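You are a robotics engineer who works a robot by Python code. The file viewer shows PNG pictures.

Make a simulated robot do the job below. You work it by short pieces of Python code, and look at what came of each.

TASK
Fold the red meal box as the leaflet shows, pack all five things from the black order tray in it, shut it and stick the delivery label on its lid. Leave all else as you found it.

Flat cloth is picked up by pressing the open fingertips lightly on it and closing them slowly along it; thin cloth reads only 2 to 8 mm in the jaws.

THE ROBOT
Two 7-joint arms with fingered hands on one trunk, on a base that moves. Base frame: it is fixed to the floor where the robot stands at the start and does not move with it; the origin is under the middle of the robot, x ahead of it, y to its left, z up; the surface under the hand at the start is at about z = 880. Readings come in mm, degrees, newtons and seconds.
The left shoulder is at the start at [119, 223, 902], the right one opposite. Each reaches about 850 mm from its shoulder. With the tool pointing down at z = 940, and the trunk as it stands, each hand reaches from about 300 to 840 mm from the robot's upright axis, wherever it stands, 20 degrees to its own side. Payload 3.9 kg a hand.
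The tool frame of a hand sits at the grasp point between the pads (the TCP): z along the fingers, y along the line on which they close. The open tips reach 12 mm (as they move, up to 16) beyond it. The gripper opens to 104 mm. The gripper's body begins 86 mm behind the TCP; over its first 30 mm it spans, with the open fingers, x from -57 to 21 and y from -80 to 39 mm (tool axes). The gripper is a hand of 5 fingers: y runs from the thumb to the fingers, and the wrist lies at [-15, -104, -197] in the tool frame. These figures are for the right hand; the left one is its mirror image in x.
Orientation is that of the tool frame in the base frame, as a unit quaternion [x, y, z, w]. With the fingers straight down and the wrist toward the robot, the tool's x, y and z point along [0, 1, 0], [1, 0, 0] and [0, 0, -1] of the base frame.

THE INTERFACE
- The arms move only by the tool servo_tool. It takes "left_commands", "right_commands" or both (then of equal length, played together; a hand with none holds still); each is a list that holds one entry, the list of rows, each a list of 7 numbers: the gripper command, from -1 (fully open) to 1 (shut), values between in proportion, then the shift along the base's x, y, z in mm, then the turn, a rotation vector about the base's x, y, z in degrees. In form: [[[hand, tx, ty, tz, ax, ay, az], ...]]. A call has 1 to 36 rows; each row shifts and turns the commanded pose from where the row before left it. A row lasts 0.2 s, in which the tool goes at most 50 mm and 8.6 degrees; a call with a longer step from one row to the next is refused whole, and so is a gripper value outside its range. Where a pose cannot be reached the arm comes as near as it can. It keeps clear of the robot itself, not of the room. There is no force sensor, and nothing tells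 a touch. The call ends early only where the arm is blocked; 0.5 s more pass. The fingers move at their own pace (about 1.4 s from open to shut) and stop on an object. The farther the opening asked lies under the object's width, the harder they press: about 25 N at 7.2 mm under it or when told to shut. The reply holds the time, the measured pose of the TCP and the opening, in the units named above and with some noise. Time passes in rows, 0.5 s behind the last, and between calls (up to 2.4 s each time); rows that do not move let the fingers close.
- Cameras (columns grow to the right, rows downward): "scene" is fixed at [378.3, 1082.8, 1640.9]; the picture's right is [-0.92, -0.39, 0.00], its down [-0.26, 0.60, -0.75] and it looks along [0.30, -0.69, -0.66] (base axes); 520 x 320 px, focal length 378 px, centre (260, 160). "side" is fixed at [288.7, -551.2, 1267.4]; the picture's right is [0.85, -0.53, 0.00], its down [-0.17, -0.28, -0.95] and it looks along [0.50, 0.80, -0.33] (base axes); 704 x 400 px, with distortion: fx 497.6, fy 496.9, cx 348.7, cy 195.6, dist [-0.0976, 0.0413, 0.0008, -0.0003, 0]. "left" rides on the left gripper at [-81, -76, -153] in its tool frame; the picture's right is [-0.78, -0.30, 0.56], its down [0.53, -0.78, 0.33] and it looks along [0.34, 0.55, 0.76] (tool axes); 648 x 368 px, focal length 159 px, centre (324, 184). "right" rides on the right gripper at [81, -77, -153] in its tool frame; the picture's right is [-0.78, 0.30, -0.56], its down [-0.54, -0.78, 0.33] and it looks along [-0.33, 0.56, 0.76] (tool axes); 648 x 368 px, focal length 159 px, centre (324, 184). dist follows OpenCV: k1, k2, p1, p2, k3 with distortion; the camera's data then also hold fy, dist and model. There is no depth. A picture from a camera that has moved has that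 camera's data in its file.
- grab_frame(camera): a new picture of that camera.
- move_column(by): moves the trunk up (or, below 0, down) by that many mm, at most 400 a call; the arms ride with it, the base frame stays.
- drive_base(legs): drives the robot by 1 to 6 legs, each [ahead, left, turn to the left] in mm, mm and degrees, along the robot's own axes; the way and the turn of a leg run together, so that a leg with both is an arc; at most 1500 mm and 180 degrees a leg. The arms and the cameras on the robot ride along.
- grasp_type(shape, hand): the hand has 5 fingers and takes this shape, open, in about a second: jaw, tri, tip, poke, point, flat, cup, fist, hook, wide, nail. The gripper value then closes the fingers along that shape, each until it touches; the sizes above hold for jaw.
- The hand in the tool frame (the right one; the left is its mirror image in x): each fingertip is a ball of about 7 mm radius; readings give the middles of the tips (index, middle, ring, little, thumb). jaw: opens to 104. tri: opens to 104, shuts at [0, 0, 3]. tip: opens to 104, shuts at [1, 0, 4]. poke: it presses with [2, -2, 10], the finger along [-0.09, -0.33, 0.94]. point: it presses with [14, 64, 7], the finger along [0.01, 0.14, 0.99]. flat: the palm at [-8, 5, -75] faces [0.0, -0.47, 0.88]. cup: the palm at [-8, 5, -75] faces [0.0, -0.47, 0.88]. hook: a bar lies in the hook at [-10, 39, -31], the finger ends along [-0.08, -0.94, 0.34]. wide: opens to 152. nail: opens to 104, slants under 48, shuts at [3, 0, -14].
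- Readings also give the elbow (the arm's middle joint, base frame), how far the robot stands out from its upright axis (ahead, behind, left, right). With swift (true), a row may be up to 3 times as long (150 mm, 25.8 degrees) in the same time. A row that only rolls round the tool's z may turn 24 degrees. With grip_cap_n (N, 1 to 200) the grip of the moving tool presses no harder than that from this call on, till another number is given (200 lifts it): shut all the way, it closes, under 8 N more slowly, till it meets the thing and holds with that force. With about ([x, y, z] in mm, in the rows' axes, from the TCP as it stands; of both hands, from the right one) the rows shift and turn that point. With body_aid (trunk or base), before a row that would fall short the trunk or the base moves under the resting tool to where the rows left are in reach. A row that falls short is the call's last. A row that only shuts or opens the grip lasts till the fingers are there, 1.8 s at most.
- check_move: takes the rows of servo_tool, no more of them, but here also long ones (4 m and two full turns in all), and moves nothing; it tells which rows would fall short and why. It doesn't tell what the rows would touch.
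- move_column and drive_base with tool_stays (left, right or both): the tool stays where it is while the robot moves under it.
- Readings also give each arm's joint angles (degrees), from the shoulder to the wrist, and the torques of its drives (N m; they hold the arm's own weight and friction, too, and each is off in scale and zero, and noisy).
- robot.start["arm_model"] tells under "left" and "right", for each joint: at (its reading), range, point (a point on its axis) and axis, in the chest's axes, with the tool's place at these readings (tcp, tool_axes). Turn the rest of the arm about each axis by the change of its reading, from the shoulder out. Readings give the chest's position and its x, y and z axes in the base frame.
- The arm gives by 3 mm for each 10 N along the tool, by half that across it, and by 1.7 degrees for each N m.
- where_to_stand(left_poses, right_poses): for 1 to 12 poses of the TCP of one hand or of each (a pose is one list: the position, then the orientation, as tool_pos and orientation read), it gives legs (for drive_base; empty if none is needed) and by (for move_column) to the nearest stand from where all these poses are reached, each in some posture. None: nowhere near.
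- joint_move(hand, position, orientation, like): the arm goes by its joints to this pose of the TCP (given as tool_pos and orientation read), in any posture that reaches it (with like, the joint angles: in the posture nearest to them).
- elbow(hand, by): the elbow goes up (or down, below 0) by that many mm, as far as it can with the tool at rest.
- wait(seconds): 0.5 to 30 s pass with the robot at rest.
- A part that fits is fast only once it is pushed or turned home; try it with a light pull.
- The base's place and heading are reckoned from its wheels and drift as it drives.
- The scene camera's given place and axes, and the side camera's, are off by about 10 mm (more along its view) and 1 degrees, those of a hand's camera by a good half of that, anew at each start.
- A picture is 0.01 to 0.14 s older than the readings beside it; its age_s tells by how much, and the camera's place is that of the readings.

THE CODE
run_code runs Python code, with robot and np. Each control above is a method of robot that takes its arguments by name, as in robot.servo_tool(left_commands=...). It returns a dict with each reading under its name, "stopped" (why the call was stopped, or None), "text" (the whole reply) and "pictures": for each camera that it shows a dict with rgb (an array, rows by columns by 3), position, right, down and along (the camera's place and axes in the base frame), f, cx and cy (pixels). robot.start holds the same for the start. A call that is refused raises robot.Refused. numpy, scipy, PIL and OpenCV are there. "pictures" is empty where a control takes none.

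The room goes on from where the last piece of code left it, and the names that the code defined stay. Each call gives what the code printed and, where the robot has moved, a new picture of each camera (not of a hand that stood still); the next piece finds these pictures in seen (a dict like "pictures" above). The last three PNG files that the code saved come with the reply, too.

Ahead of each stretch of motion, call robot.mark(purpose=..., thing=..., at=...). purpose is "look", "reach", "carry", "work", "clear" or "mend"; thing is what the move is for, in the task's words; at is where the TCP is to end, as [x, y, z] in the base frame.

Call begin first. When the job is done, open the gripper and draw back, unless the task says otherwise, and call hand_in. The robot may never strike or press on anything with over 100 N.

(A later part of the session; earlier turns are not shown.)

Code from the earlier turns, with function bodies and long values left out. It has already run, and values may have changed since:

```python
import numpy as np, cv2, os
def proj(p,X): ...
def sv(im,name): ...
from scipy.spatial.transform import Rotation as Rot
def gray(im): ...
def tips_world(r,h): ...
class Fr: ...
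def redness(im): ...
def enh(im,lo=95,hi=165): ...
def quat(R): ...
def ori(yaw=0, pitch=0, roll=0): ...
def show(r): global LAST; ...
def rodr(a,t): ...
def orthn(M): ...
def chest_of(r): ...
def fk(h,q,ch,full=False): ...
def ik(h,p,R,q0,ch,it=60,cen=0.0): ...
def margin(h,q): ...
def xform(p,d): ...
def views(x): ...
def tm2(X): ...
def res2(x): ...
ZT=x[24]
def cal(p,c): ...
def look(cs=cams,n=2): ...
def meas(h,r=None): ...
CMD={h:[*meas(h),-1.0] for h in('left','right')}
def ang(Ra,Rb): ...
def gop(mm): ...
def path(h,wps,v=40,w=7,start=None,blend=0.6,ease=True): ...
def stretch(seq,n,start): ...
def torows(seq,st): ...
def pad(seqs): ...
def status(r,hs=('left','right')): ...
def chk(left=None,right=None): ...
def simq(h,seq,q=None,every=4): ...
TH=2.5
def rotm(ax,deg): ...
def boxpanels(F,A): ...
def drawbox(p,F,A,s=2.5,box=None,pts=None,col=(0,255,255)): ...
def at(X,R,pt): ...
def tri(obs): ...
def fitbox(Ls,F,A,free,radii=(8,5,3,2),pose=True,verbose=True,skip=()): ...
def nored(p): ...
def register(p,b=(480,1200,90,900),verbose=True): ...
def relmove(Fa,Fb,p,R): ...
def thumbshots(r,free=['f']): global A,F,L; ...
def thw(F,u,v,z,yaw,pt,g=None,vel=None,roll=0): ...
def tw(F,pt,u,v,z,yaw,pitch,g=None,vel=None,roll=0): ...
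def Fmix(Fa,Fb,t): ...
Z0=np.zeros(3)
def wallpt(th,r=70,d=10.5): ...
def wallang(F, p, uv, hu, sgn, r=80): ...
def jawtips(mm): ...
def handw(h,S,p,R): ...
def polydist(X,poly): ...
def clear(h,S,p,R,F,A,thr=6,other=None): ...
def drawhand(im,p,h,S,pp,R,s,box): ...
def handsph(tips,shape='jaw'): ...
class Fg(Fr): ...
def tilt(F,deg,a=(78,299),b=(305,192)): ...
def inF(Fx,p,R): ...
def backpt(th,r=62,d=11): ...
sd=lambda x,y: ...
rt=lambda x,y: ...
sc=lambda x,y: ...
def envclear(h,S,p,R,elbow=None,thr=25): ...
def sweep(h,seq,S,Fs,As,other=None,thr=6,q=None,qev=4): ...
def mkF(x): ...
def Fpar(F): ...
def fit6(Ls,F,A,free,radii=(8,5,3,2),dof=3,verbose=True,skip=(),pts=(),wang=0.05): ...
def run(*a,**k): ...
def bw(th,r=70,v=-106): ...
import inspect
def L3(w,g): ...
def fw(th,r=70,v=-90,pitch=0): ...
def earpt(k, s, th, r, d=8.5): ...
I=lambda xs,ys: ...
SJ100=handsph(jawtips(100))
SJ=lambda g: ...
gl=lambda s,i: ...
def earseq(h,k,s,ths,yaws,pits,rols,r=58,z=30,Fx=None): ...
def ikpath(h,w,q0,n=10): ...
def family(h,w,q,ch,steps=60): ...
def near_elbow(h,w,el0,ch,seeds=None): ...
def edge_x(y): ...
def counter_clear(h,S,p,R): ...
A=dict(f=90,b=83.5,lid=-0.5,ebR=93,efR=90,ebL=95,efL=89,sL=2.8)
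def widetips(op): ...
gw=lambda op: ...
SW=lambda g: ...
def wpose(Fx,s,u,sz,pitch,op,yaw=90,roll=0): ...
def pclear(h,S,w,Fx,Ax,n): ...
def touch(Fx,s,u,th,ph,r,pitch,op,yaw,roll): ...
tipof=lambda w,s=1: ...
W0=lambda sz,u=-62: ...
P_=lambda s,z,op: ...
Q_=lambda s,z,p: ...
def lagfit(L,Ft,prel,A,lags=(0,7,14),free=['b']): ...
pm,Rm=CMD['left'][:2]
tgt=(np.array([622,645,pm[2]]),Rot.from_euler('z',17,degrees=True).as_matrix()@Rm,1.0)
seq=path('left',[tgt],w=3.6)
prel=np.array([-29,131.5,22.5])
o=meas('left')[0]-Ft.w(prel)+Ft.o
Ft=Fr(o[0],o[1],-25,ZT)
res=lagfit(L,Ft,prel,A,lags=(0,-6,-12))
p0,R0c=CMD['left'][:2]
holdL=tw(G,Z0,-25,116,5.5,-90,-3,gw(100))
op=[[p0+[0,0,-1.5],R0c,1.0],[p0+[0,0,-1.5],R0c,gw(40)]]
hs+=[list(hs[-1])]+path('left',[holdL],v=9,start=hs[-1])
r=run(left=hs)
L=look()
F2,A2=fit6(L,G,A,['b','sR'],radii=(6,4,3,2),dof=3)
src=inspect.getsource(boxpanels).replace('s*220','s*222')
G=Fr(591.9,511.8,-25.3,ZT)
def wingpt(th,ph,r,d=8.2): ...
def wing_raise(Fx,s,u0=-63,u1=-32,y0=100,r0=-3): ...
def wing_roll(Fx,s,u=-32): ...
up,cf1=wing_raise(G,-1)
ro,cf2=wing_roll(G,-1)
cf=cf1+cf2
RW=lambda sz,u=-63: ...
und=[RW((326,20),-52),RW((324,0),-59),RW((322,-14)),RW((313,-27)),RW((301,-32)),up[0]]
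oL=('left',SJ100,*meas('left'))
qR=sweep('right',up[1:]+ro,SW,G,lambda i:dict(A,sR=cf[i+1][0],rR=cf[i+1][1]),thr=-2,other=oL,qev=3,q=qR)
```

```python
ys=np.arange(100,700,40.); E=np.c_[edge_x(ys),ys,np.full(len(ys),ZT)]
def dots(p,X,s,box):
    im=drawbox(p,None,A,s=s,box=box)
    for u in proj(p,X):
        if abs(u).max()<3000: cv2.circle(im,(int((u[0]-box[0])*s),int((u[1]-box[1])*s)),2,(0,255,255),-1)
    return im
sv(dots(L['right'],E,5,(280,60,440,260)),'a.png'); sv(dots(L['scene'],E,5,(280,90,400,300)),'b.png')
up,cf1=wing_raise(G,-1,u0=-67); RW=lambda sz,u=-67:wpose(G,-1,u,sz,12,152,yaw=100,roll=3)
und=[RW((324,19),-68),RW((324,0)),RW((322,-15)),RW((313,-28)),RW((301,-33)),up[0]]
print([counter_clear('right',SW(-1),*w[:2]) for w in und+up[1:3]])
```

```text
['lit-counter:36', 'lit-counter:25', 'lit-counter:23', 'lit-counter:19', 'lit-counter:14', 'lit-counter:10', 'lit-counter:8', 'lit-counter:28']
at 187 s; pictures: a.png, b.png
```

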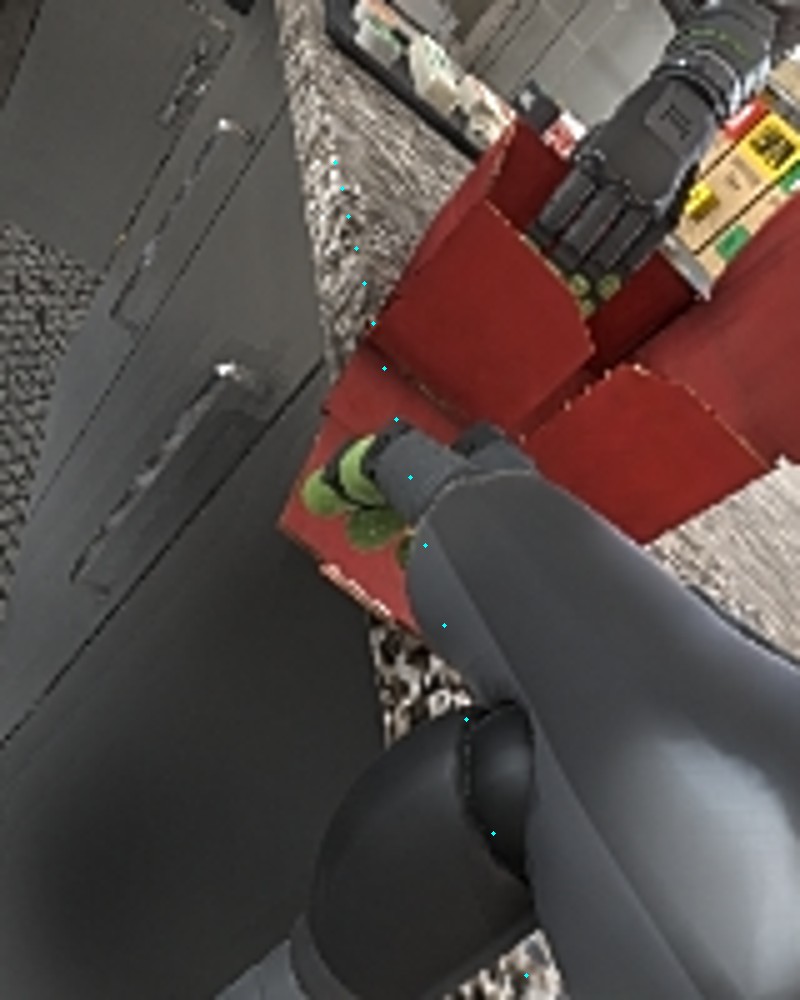

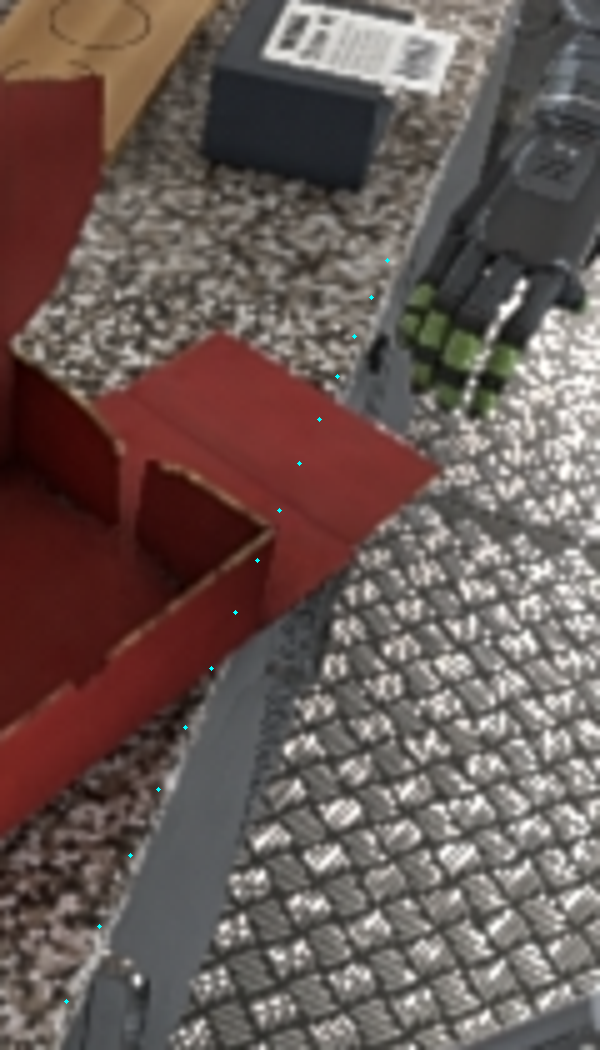

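```python
robot.mark(purpose='work',thing='right side wall of the red meal box',at=[float(x) for x in up[-1][0]])
r=run(right=und+up[1:])
print(np.round(r['right_fingertips'],0).tolist())
L=look()
F2,A2=fit6(L,G,dict(A,sR=90,rR=53),['sR','rR'],radii=(10,8,6,4,3,2),dof=3)
sv(drawbox(L['scene'],F2,A2,s=2.5),'a.png'); sv(drawbox(L['left'],F2,A2,s=4,box=(200,0,460,220)),'b.png'); sv(drawbox(L['right'],F2,A2,s=2),'c.png')
print(F2.l(tips_world(r,'right')).round(1))
```

```text
t 191.0 stopped: None
  left [621.8 628.7 895.1] err [ 2.03 -0.36  8.75] rot [-1.9  0.3 -0.3] wide 95.6 q [ 57.  35. -60.  81.  97. -85. -77.] elb [ 432.  891. 1085.]
  right [ 504.1  407.2 1004.9] err [0.25 0.94 1.86] rot [-0.   0.1  0.2] wide 85.7 q [ 51.  63. -61. 134.  74. -42.  -2.] elb [ 300.   -6. 1131.]
[[5.0, 49.0, 4.0], [-10.0, 49.0, 4.0], [-28.0, 50.0, 0.0], [-43.0, 51.0, -15.0], [-0.0, -51.0, 3.0]]
pose [591.6 511.  -25.3 880.8   0.    0. ] {'sR': 91.8, 'rR': 50.0} n [202, 313, 140, 219] med 0.57
[[ -40.2  -83.5  135.3]
 [ -25.1  -83.8  135.6]
 [  -7.2  -84.   139.2]
 [   8.1  -87.3  153.6]
 [ -34.3 -178.6  105.6]]
at 191 s; pictures: scene, right, side, a.png, b.png, c.png
```

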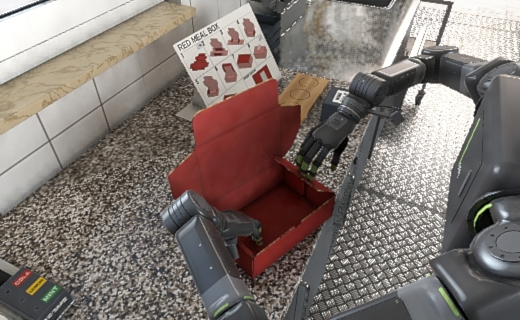

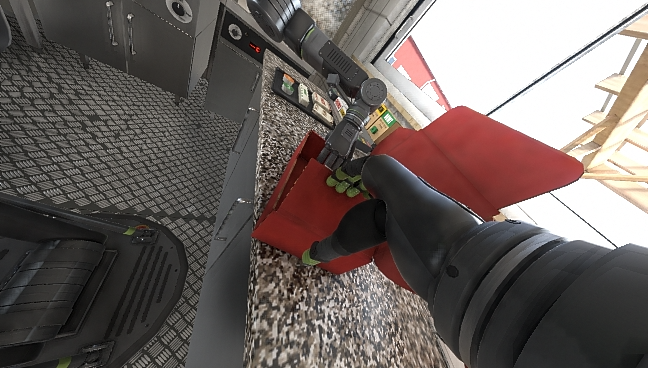

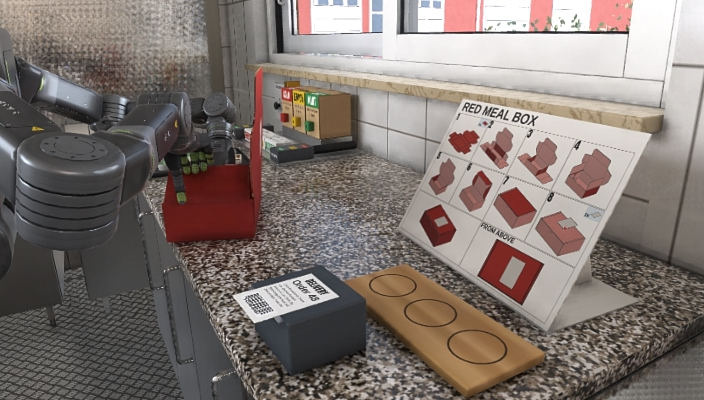

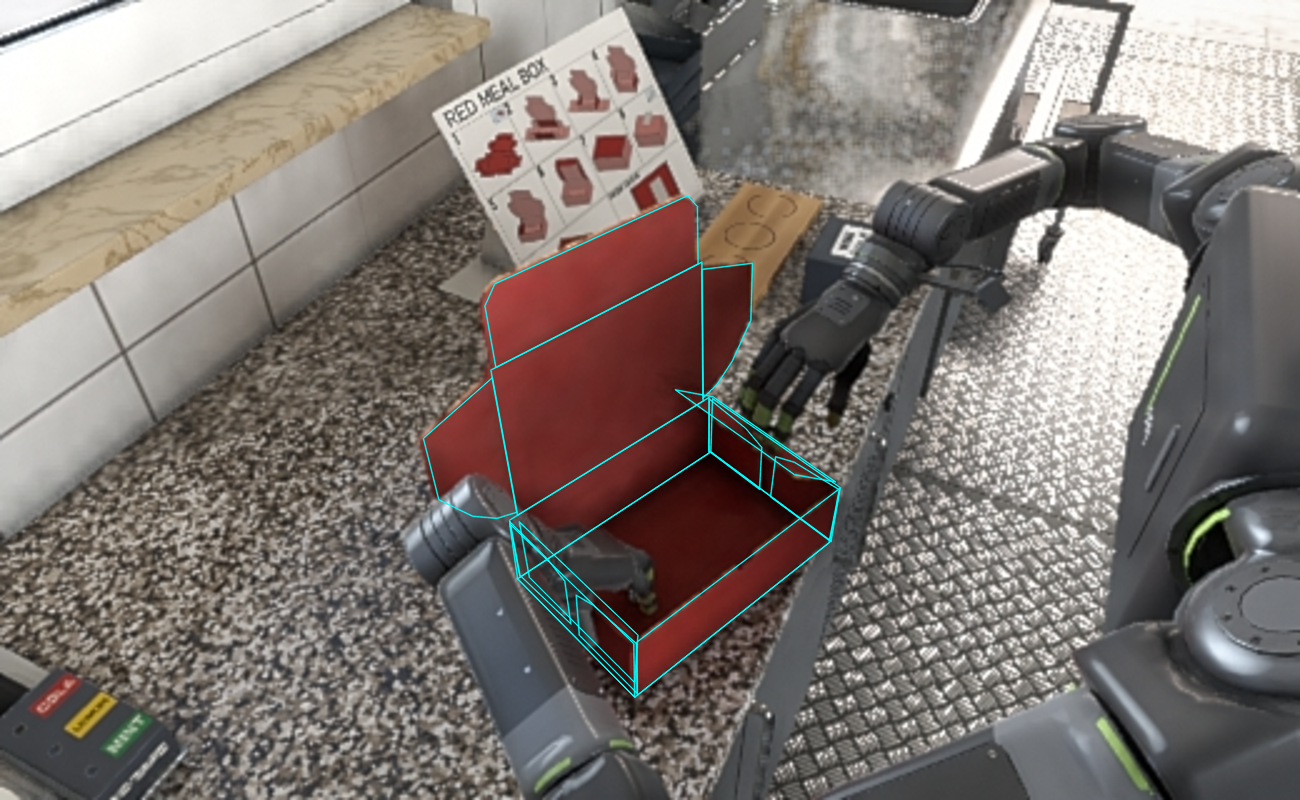

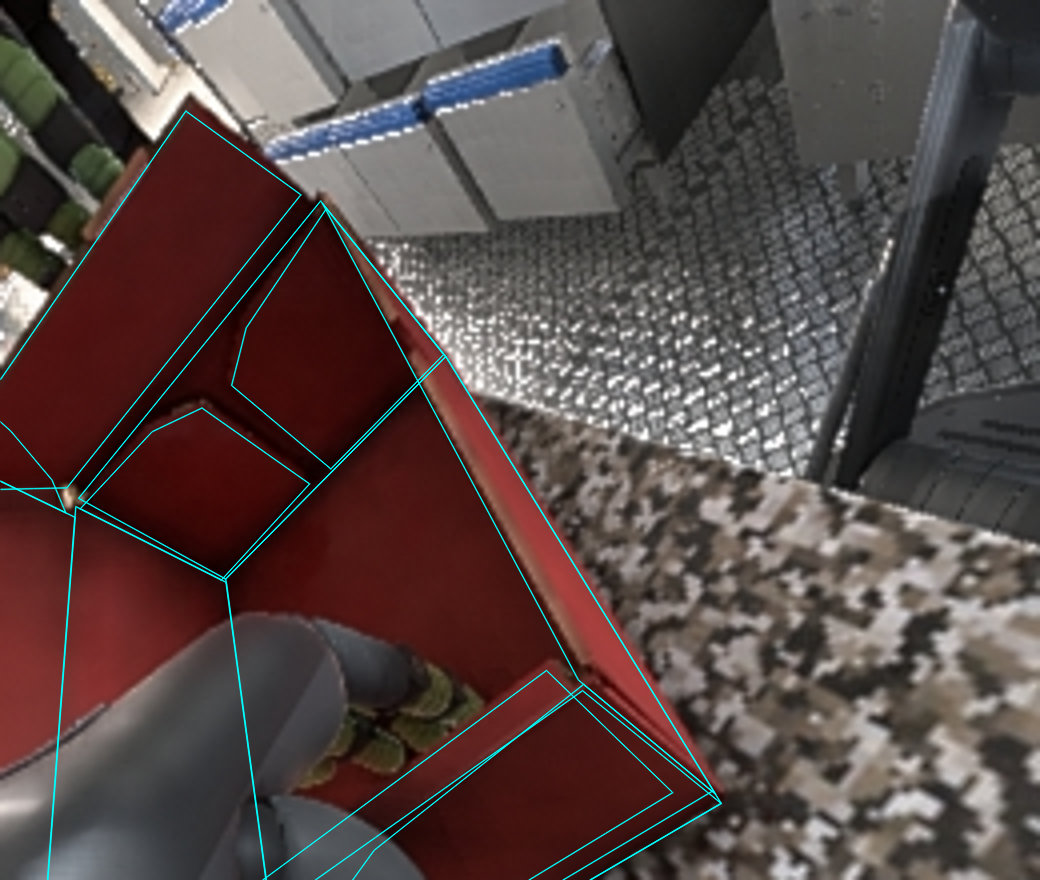

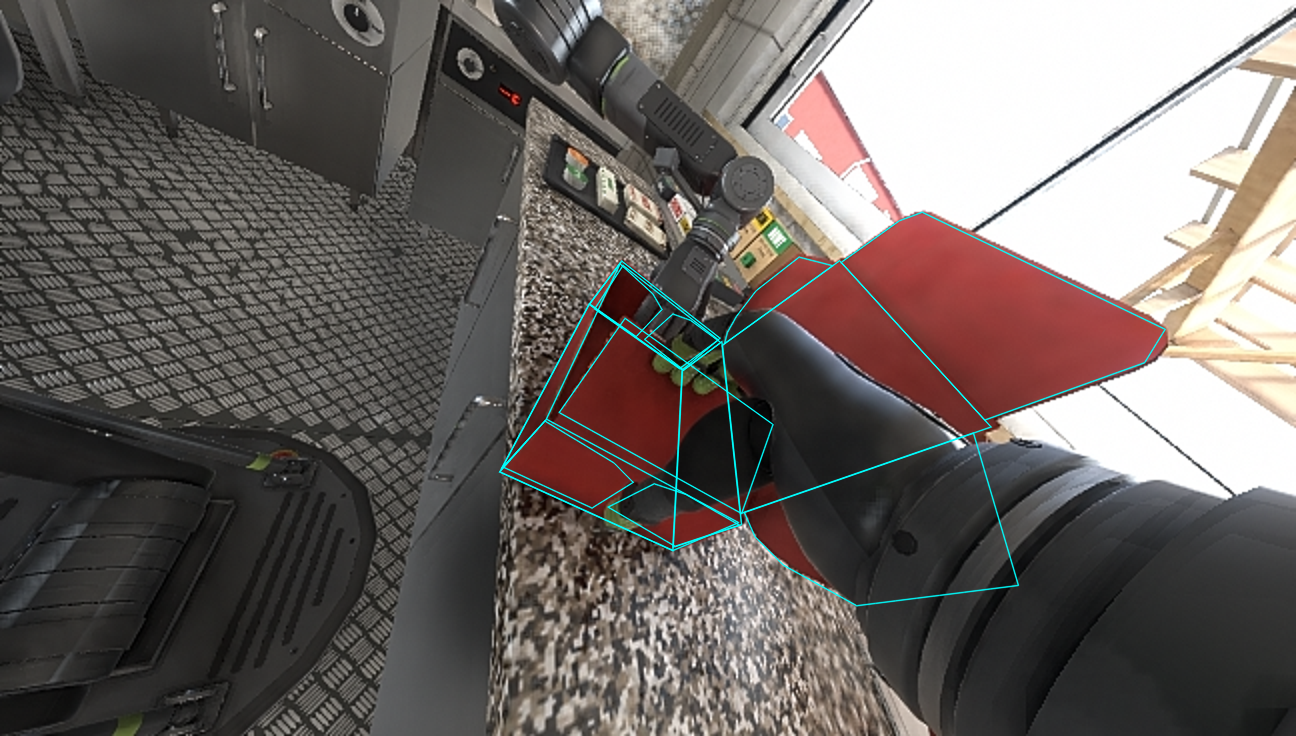

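```python
G=Fr(591.7,511.3,-25.3,ZT); ro,cf2=wing_roll(G,-1)
robot.mark(purpose='work',thing='right inner wall of the red meal box',at=[float(x) for x in ro[-1][0]])
r=run(right=ro[:4])
print(np.round(r['right_fingertips'],0).tolist())
L=look()
F2,A2=fit6(L,G,dict(A,sR=90,rR=110),['sR'],radii=(6,4,3,2),dof=3)
sv(drawbox(L['scene'],F2,A2,s=5,box=(170,130,390,300)),'a.png'); sv(drawbox(L['left'],F2,A2,s=4,box=(200,0,460,220)),'b.png'); sv(drawbox(L['right'],F2,A2,s=4,box=(200,100,460,320)),'c.png')
print(F2.l(tips_world(r,'right')).round(1))
```

```text
t 192.3 stopped: None
  left [621.8 628.8 895. ] err [ 2.03 -0.26  8.65] rot [-2.   0.3 -0.3] wide 95.6 q [ 57.  35. -60.  81.  97. -85. -77.] elb [ 432.  891. 1085.]
  right [511.6 424.5 952. ] err [-0.64  0.57  0.76] rot [ 0.3 -0.3  0.2] wide 85.0 q [ 52.  52. -67. 128.  64. -53.   4.] elb [ 343.   30. 1103.]
[[5.0, 49.0, 4.0], [-12.0, 51.0, 4.0], [-28.0, 50.0, 0.0], [-43.0, 51.0, -15.0], [-0.0, -50.0, 3.0]]
pose [591.5 510.9 -25.2 880.8   0.    0. ] {'sR': 90.2} n [193, 317, 151, 177] med 0.56
[[ -40.9  -63.2   73.5]
 [ -23.9  -60.9   73.8]
 [  -7.9  -63.    77.6]
 [   7.3  -63.7   92.4]
 [ -35.3 -161.6   61.8]]
at 192 s; pictures: scene, right, side, a.png, b.png, c.png
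```

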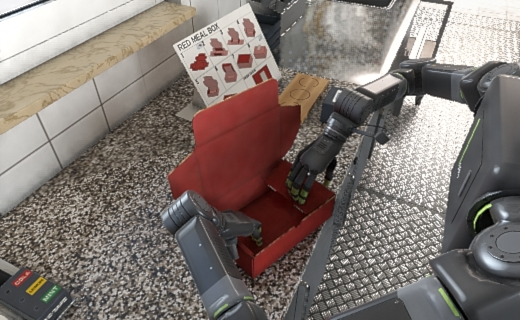

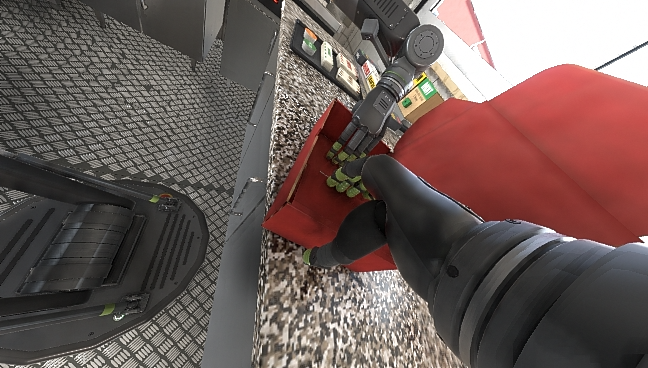

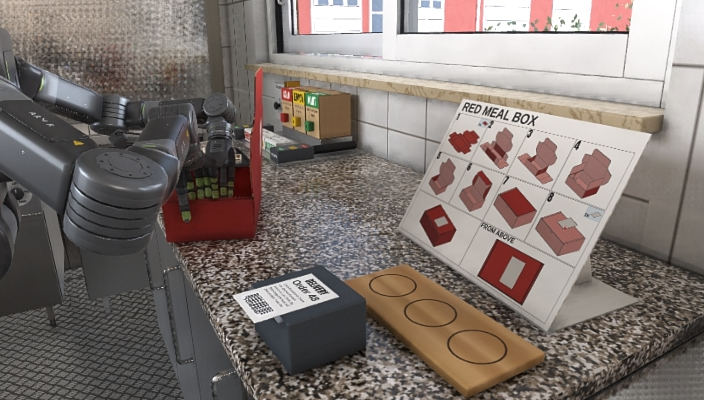

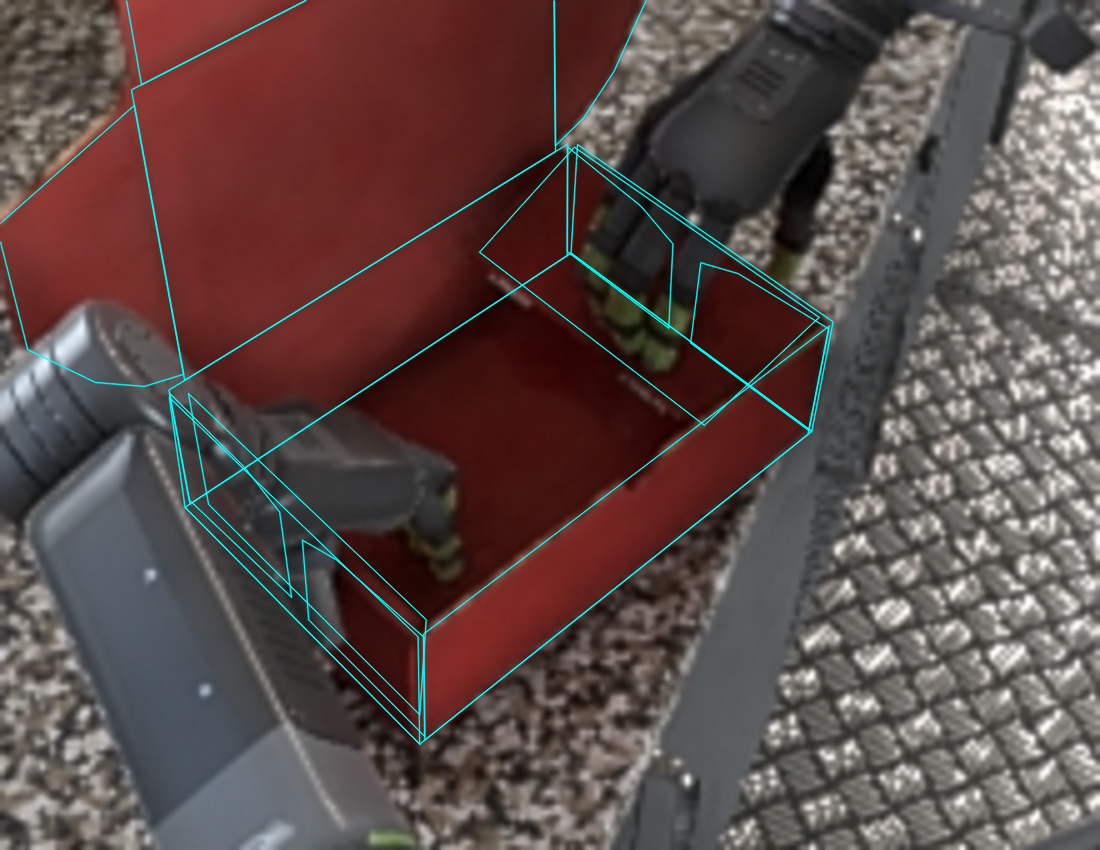

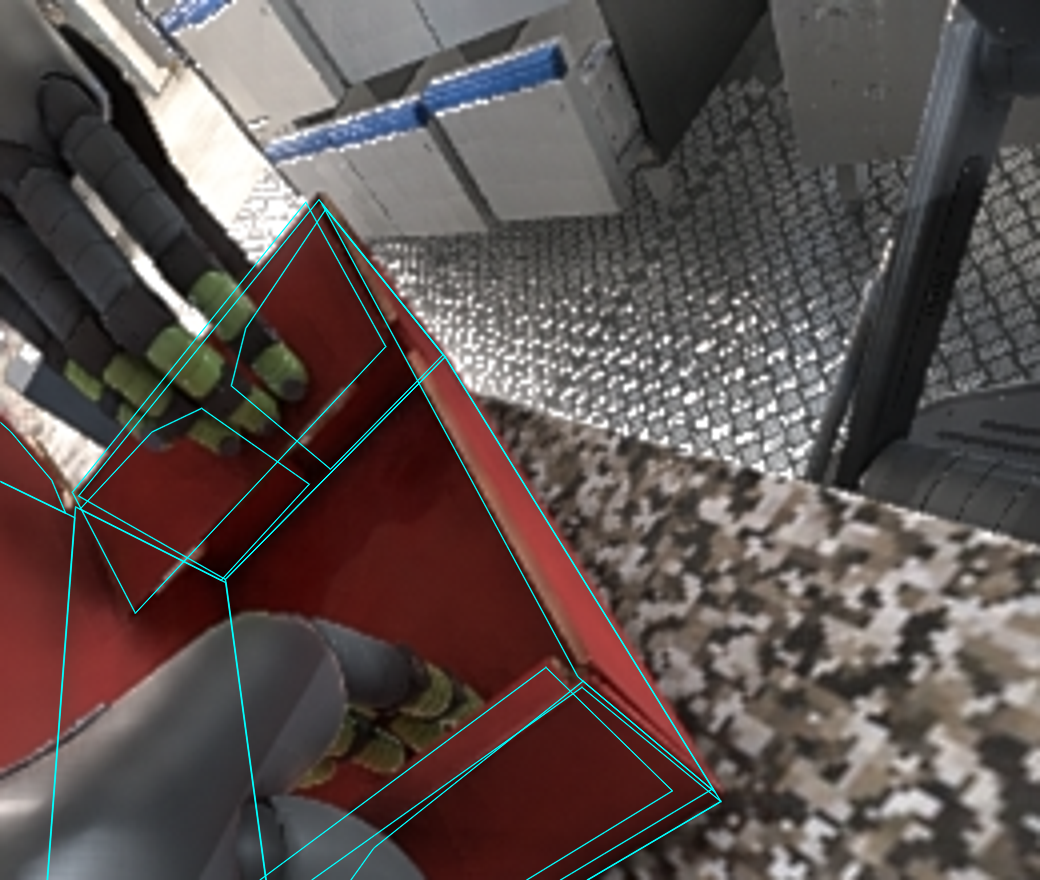

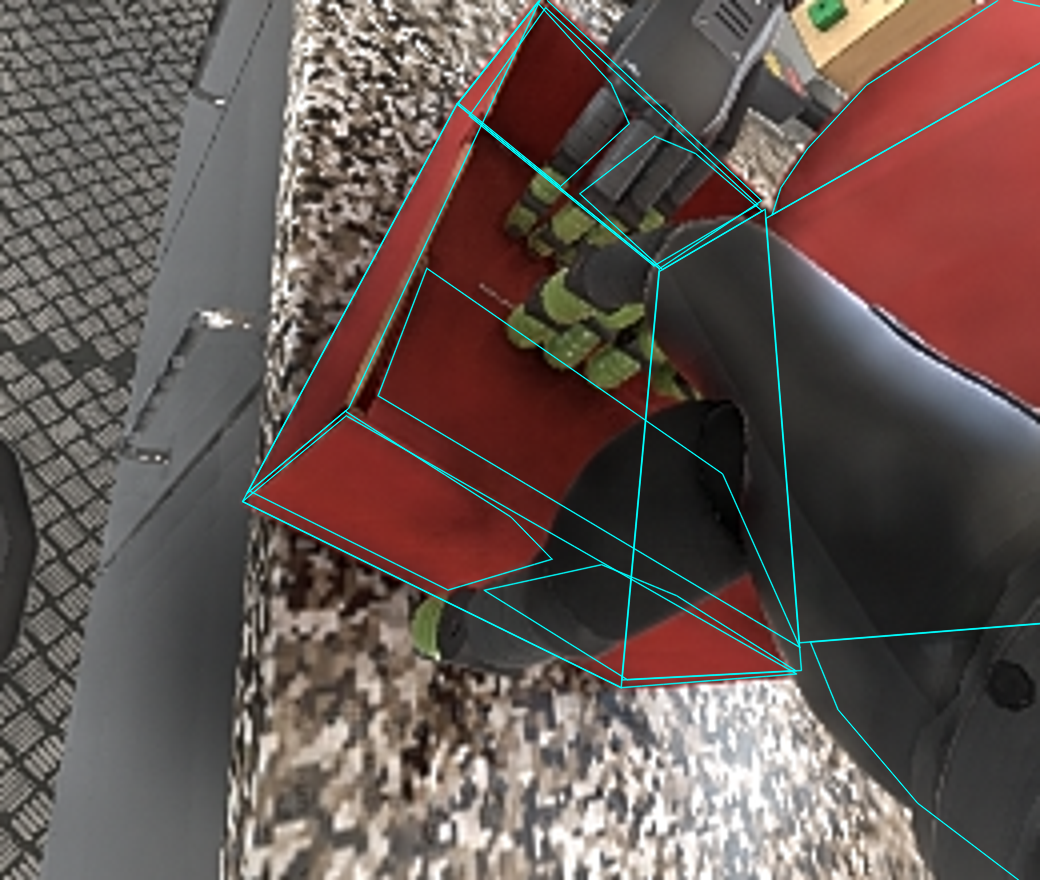

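```python
r=run(right=ro[4:])
print(np.round(r['right_fingertips'],0).tolist())
L=look()
F2,A2=fit6(L,G,dict(A,sR=90,rR=160),['sR'],radii=(6,4,3,2),dof=3)
sv(drawbox(L['scene'],F2,A2,s=5,box=(170,130,390,300)),'a.png'); sv(drawbox(L['left'],None,A2,s=5,box=(200,30,380,190)),'b.png'); sv(drawbox(L['right'],F2,A2,s=4,box=(200,100,460,320)),'c.png')
print(F2.l(tips_world(r,'right')).round(1))
```

```text
t 193.8 stopped: None
  left [621.7 628.4 894.9] err [ 1.93 -0.66  8.55] rot [-2.   0.3 -0.3] wide 95.4 q [ 57.  35. -60.  81.  97. -85. -77.] elb [ 434.  896. 1084.]
  right [498.  394.7 915.2] err [-0.44 -0.04 -0.25] rot [0.2 0.2 0.1] wide 83.0 q [ 56.  48. -71. 125.  64. -67.   5.] elb [ 359.   41. 1103.]
[[5.0, 49.0, 4.0], [-11.0, 49.0, 4.0], [-28.0, 50.0, 0.0], [-43.0, 51.0, -15.0], [-0.0, -50.0, 3.0]]
pose [591.4 511.5 -25.1 880.8   0.    0. ] {'sR': 88.3} n [199, 290, 147, 133] med 0.57
[[ -40.2  -97.5   23.7]
 [ -23.9  -97.7   23.3]
 [  -7.2  -96.3   27.4]
 [   8.2  -93.2   41.7]
 [ -34.8 -195.5   38.4]]
at 194 s; pictures: scene, right, side, a.png, b.png, c.png
```

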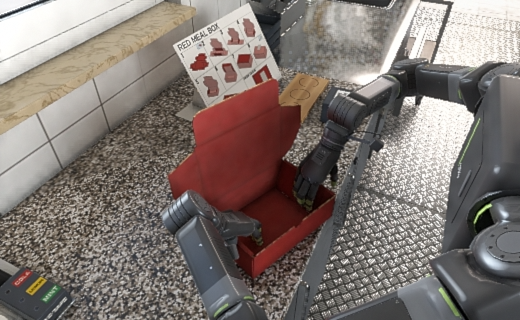

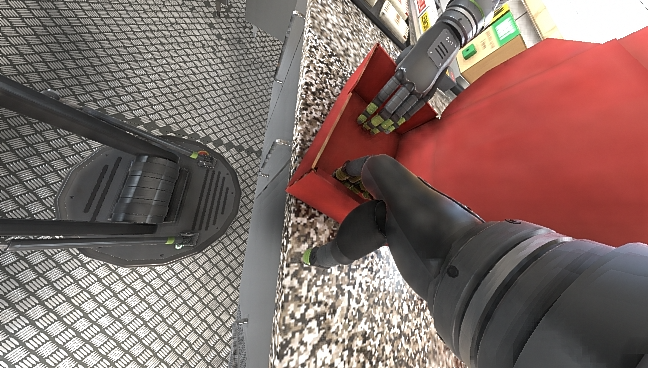

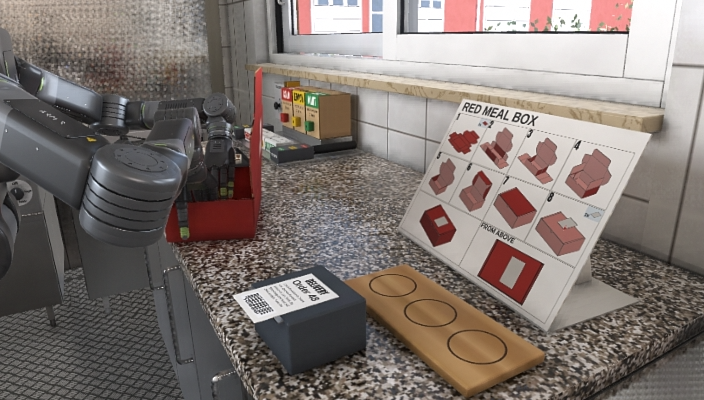

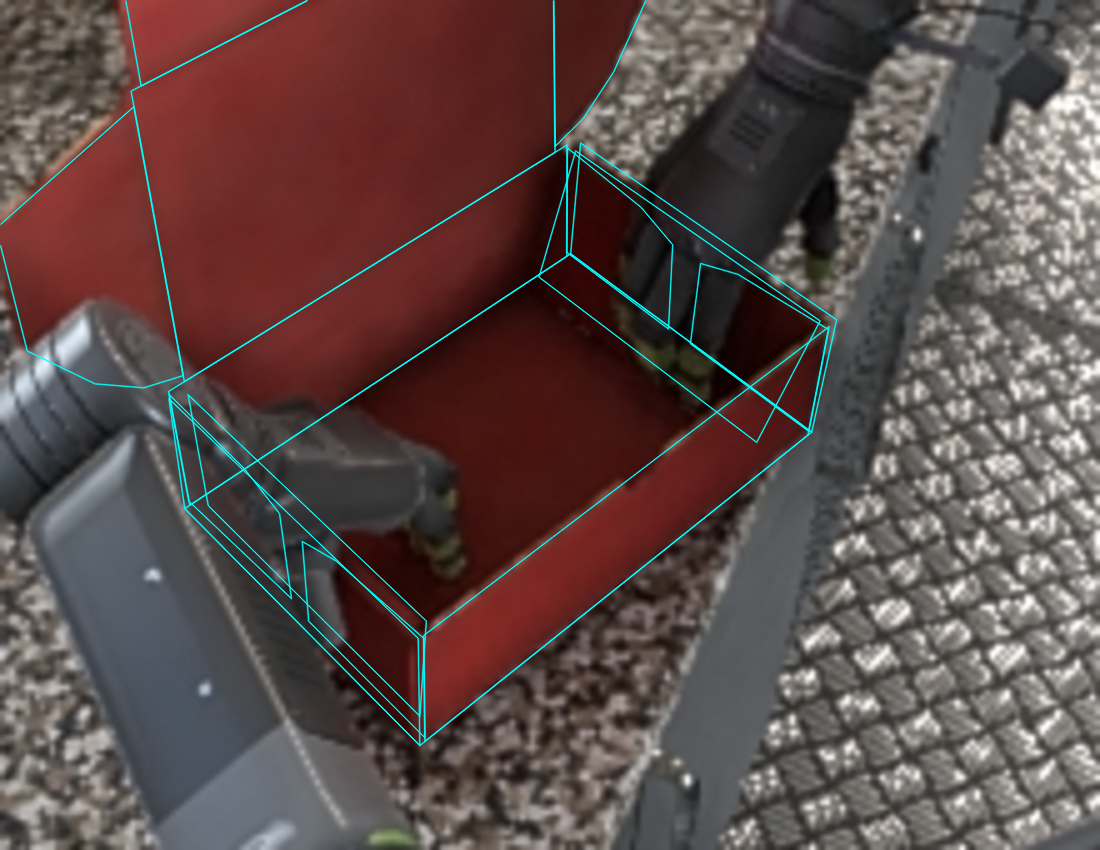

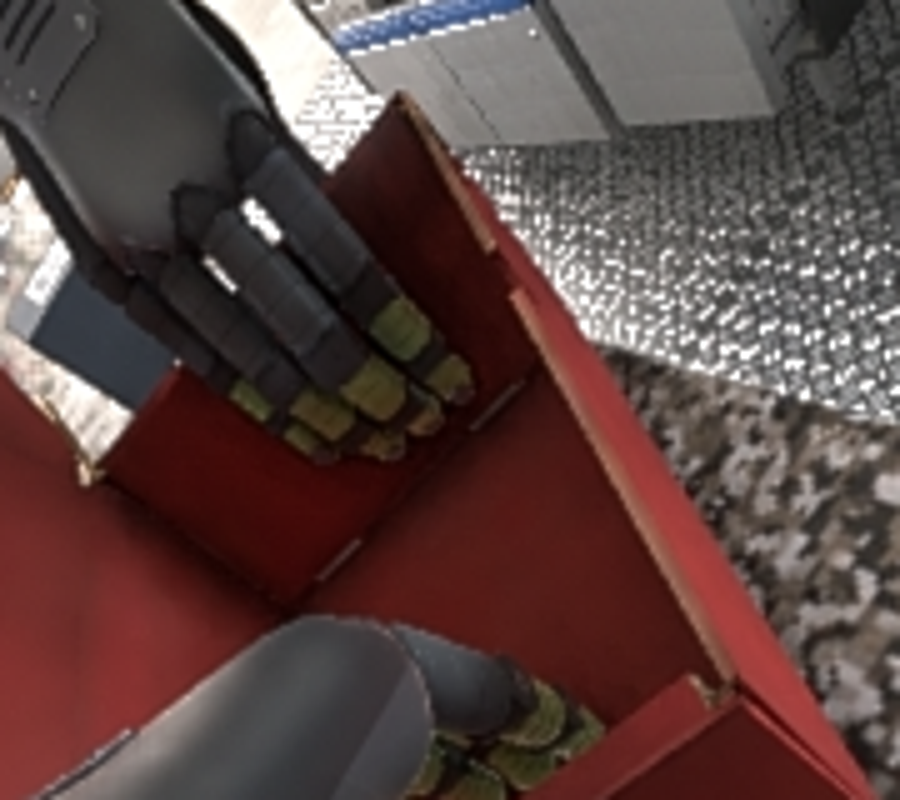

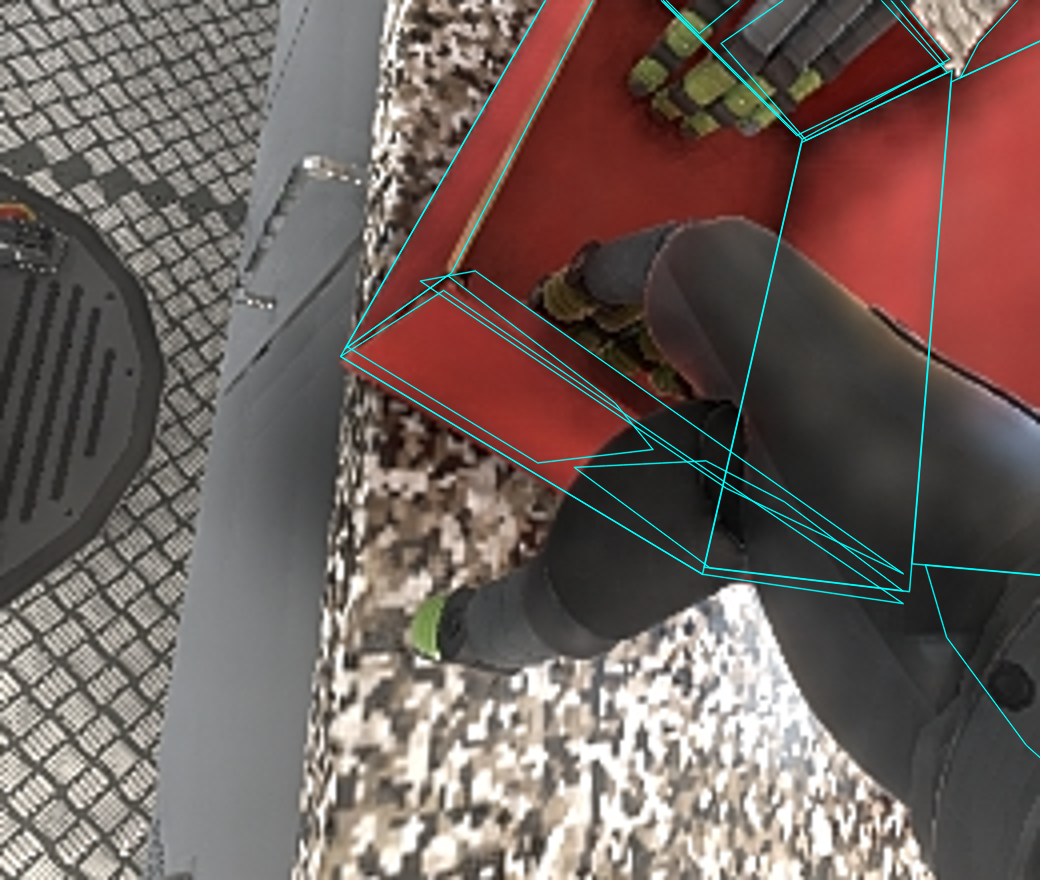

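```python
G=Fr(591.5,511.4,-25.2,ZT)
seq=[wpose(G,-1,-32,sz,p,op) for sz,p,op in(((98,20),-7,70),((99,18),-5,56),((100,16.5),-3,42),((101,16.5),-1,29))]
PRr=lambda s,z,op,p=0:L3(tw(G,Z0,-34.5,-s,z,90,p),gw(op))
TTr=np.array([0,-11,1.]); QR=lambda s,z,p:L3(tw(G,TTr,-34.5,-s,z,90,p),1.0)
seq+=[PRr(125,21,14),PRr(125,21,0),QR(139,20,2),QR(140.5,20.5,6),QR(142,21,10),QR(142,21,10)]
print([(G.l(w[0]).round(0).tolist()) for w in seq])
r=run(right=seq)
print(np.round(r['right_fingertips'],1).tolist())
L=look()
F2,A2=fit6(L,G,dict(A,sR=90,rR=180),['sR'],radii=(6,4,3,2),dof=3)
sv(drawbox(L['left'],None,A2,s=5,box=(200,30,380,190)),'b.png'); sv(drawbox(L['right'],None,A2,s=4,box=(200,60,460,280)),'c.png')
print(F2.l(tips_world(r,'right')).round(1))
```

```text
[[-34.0, -139.0, 29.0], [-34.0, -134.0, 25.0], [-34.0, -128.0, 22.0], [-35.0, -122.0, 21.0], [-35.0, -125.0, 21.0], [-35.0, -125.0, 21.0], [-35.0, -128.0, 21.0], [-34.0, -130.0, 23.0], [-35.0, -131.0, 24.0], [-35.0, -131.0, 24.0]]
t 198.0 stopped: None
  left [622.3 625.6 895.1] err [ 2.53 -3.46  8.75] rot [-2.2  0.4 -0.2] wide 96.4 q [ 57.  35. -60.  81.  97. -84. -77.] elb [ 431.  890. 1084.]
  right [504.2 407.1 902.5] err [-0.16 -0.15 -2.24] rot [-0.  -0.1  0.1] wide 27.1 q [ 46.  56. -70. 126.  61. -42.  -2.] elb [ 312.   11. 1096.]
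[[6.1, 22.3, 4.1], [-11.3, 23.1, 4.0], [-26.6, 26.7, -0.1], [-42.0, 20.1, -12.0], [0.7, -15.2, 2.2]]
pose [590.2 504.1 -25.8 880.8   0.    0. ] {'sR': 91.2} n [196, 289, 136, 166] med 0.5
[[ -41.5 -102.2   21.5]
 [ -24.1 -101.2   21.8]
 [  -8.9  -98.1   26.5]
 [   6.6 -106.5   37.1]
 [ -35.6 -139.4   16.8]]
at 198 s; pictures: scene, right, left, side, b.png, c.png
```

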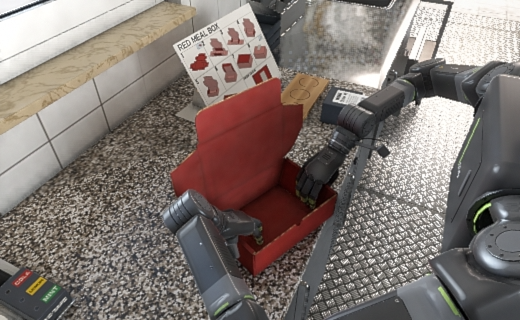

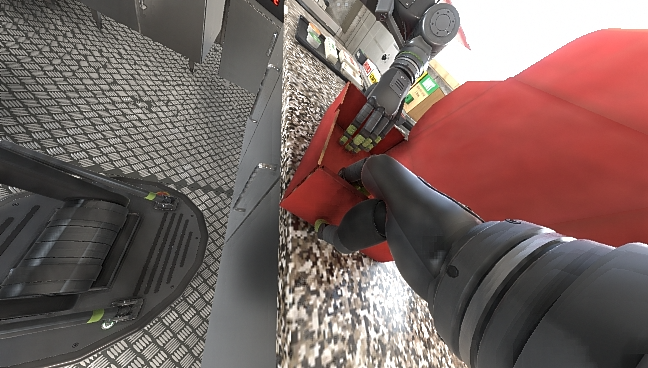

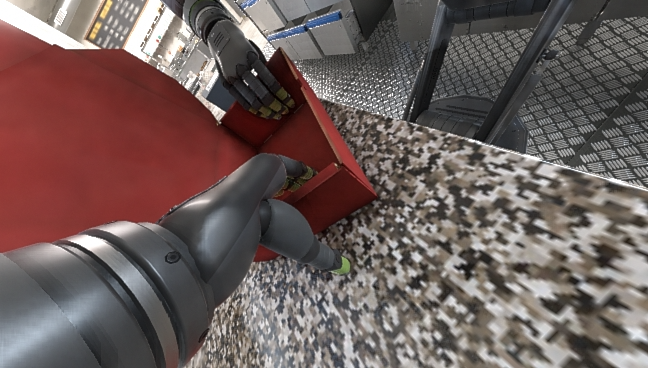

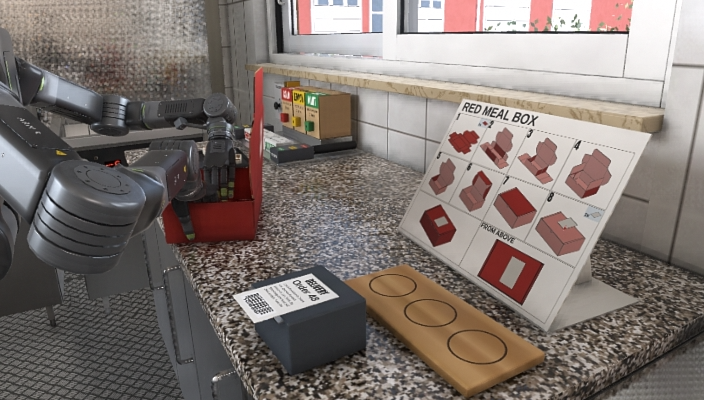

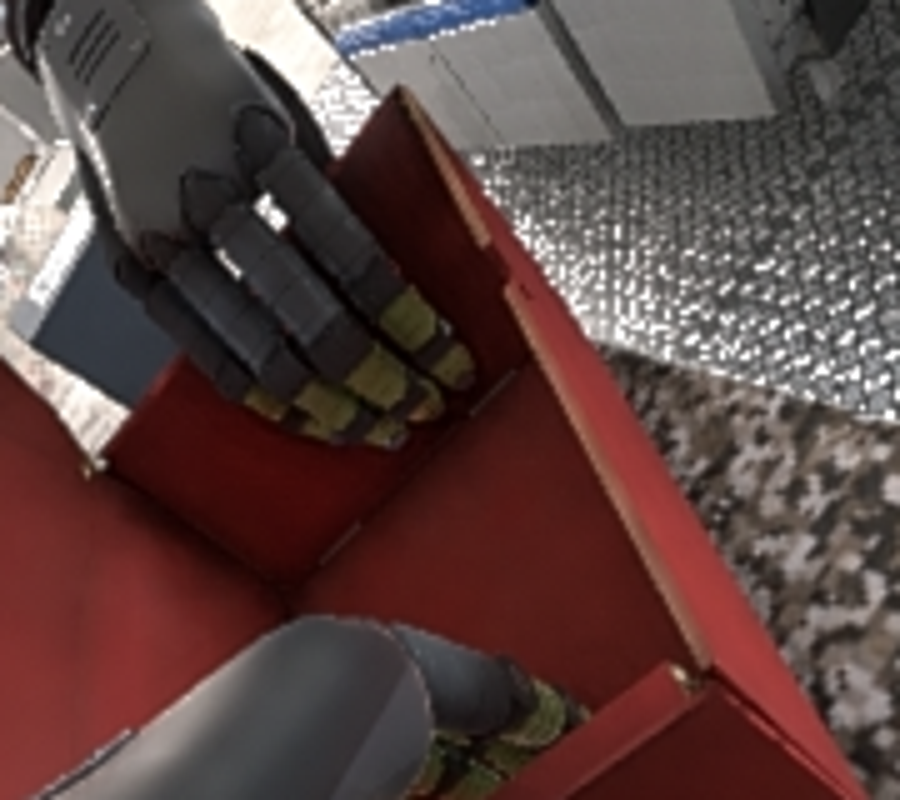

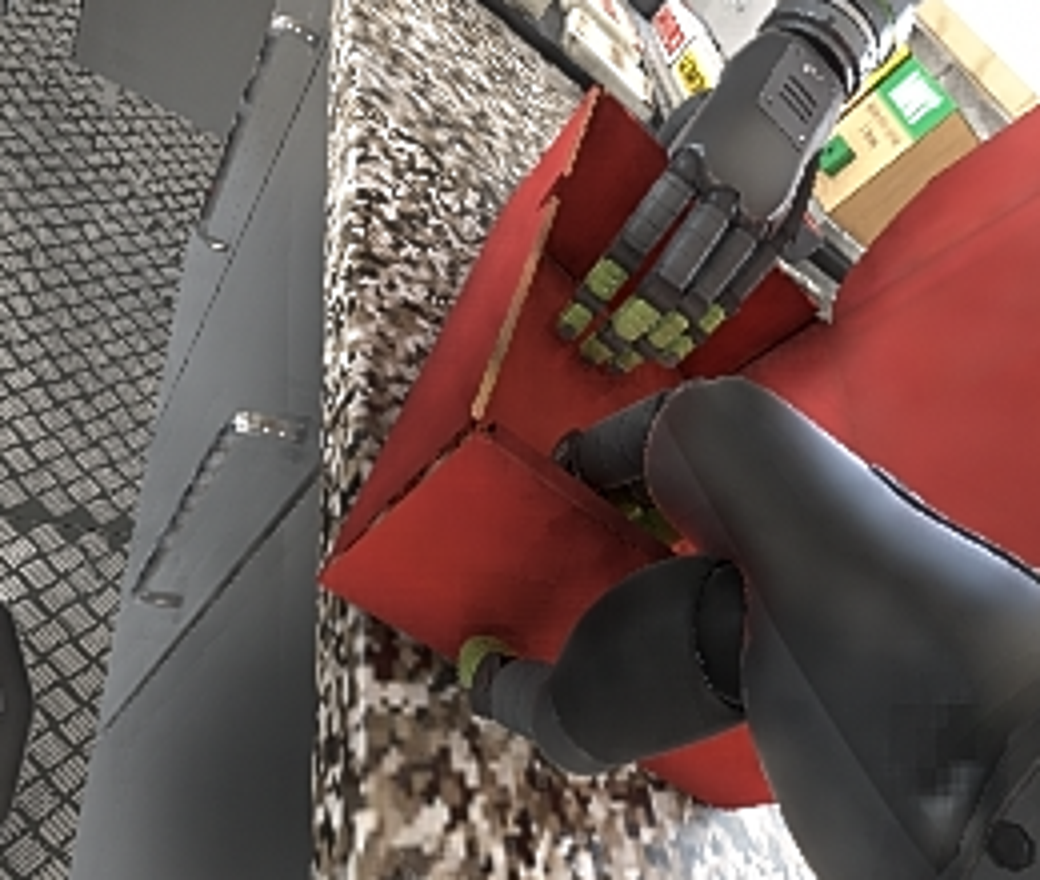

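```python
G=Fr(590.2,504.3,-25.8,ZT)
PRr=lambda s,z,op,p=0:L3(tw(G,Z0,-34.5,-s,z,90,p),gw(op))
seq=[PRr(122,22,30,8),PRr(121,20,30,3),PRr(121,17,30,0),PRr(121,14,30,-1),PRr(121,14,30,-1)]
r=run(right=seq)
print(np.round(r['right_fingertips'],1).tolist()); print(G.l(tips_world(r,'right')).round(1), G.l(meas('right')[0]))
L=look(['left','right'])
sv(drawbox(L['left'],None,A2,s=5,box=(200,30,380,190)),'b.png')
```

```text
t 199.6 stopped: None
  left [620.5 623.  893.6] err [ 0.73 -6.06  7.25] rot [-2.1  0.2  0.1] wide 95.8 q [ 57.  35. -60.  81.  97. -84. -76.] elb [ 435.  890. 1083.]
  right [504.7 410.2 896.9] err [-1.78 -0.18  2.05] rot [ 0.3 -0.2  0. ] wide 30.0 q [ 51.  49. -72. 124.  60. -57.   5.] elb [ 347.   39. 1089.]
[[6.1, 24.0, 4.2], [-11.3, 25.5, 4.1], [-26.5, 22.6, 0.6], [-41.8, 22.1, -13.3], [1.2, -19.0, 2.1]]
[[ -42.1  -98.    11.6]
 [ -24.7  -96.5   11.6]
 [  -9.5  -99.3   15.2]
 [   5.8  -99.6   29.1]
 [ -37.2 -141.    14.2]] [ -36.02 -121.93   16.05]
at 200 s; pictures: scene, right, side, b.png
```

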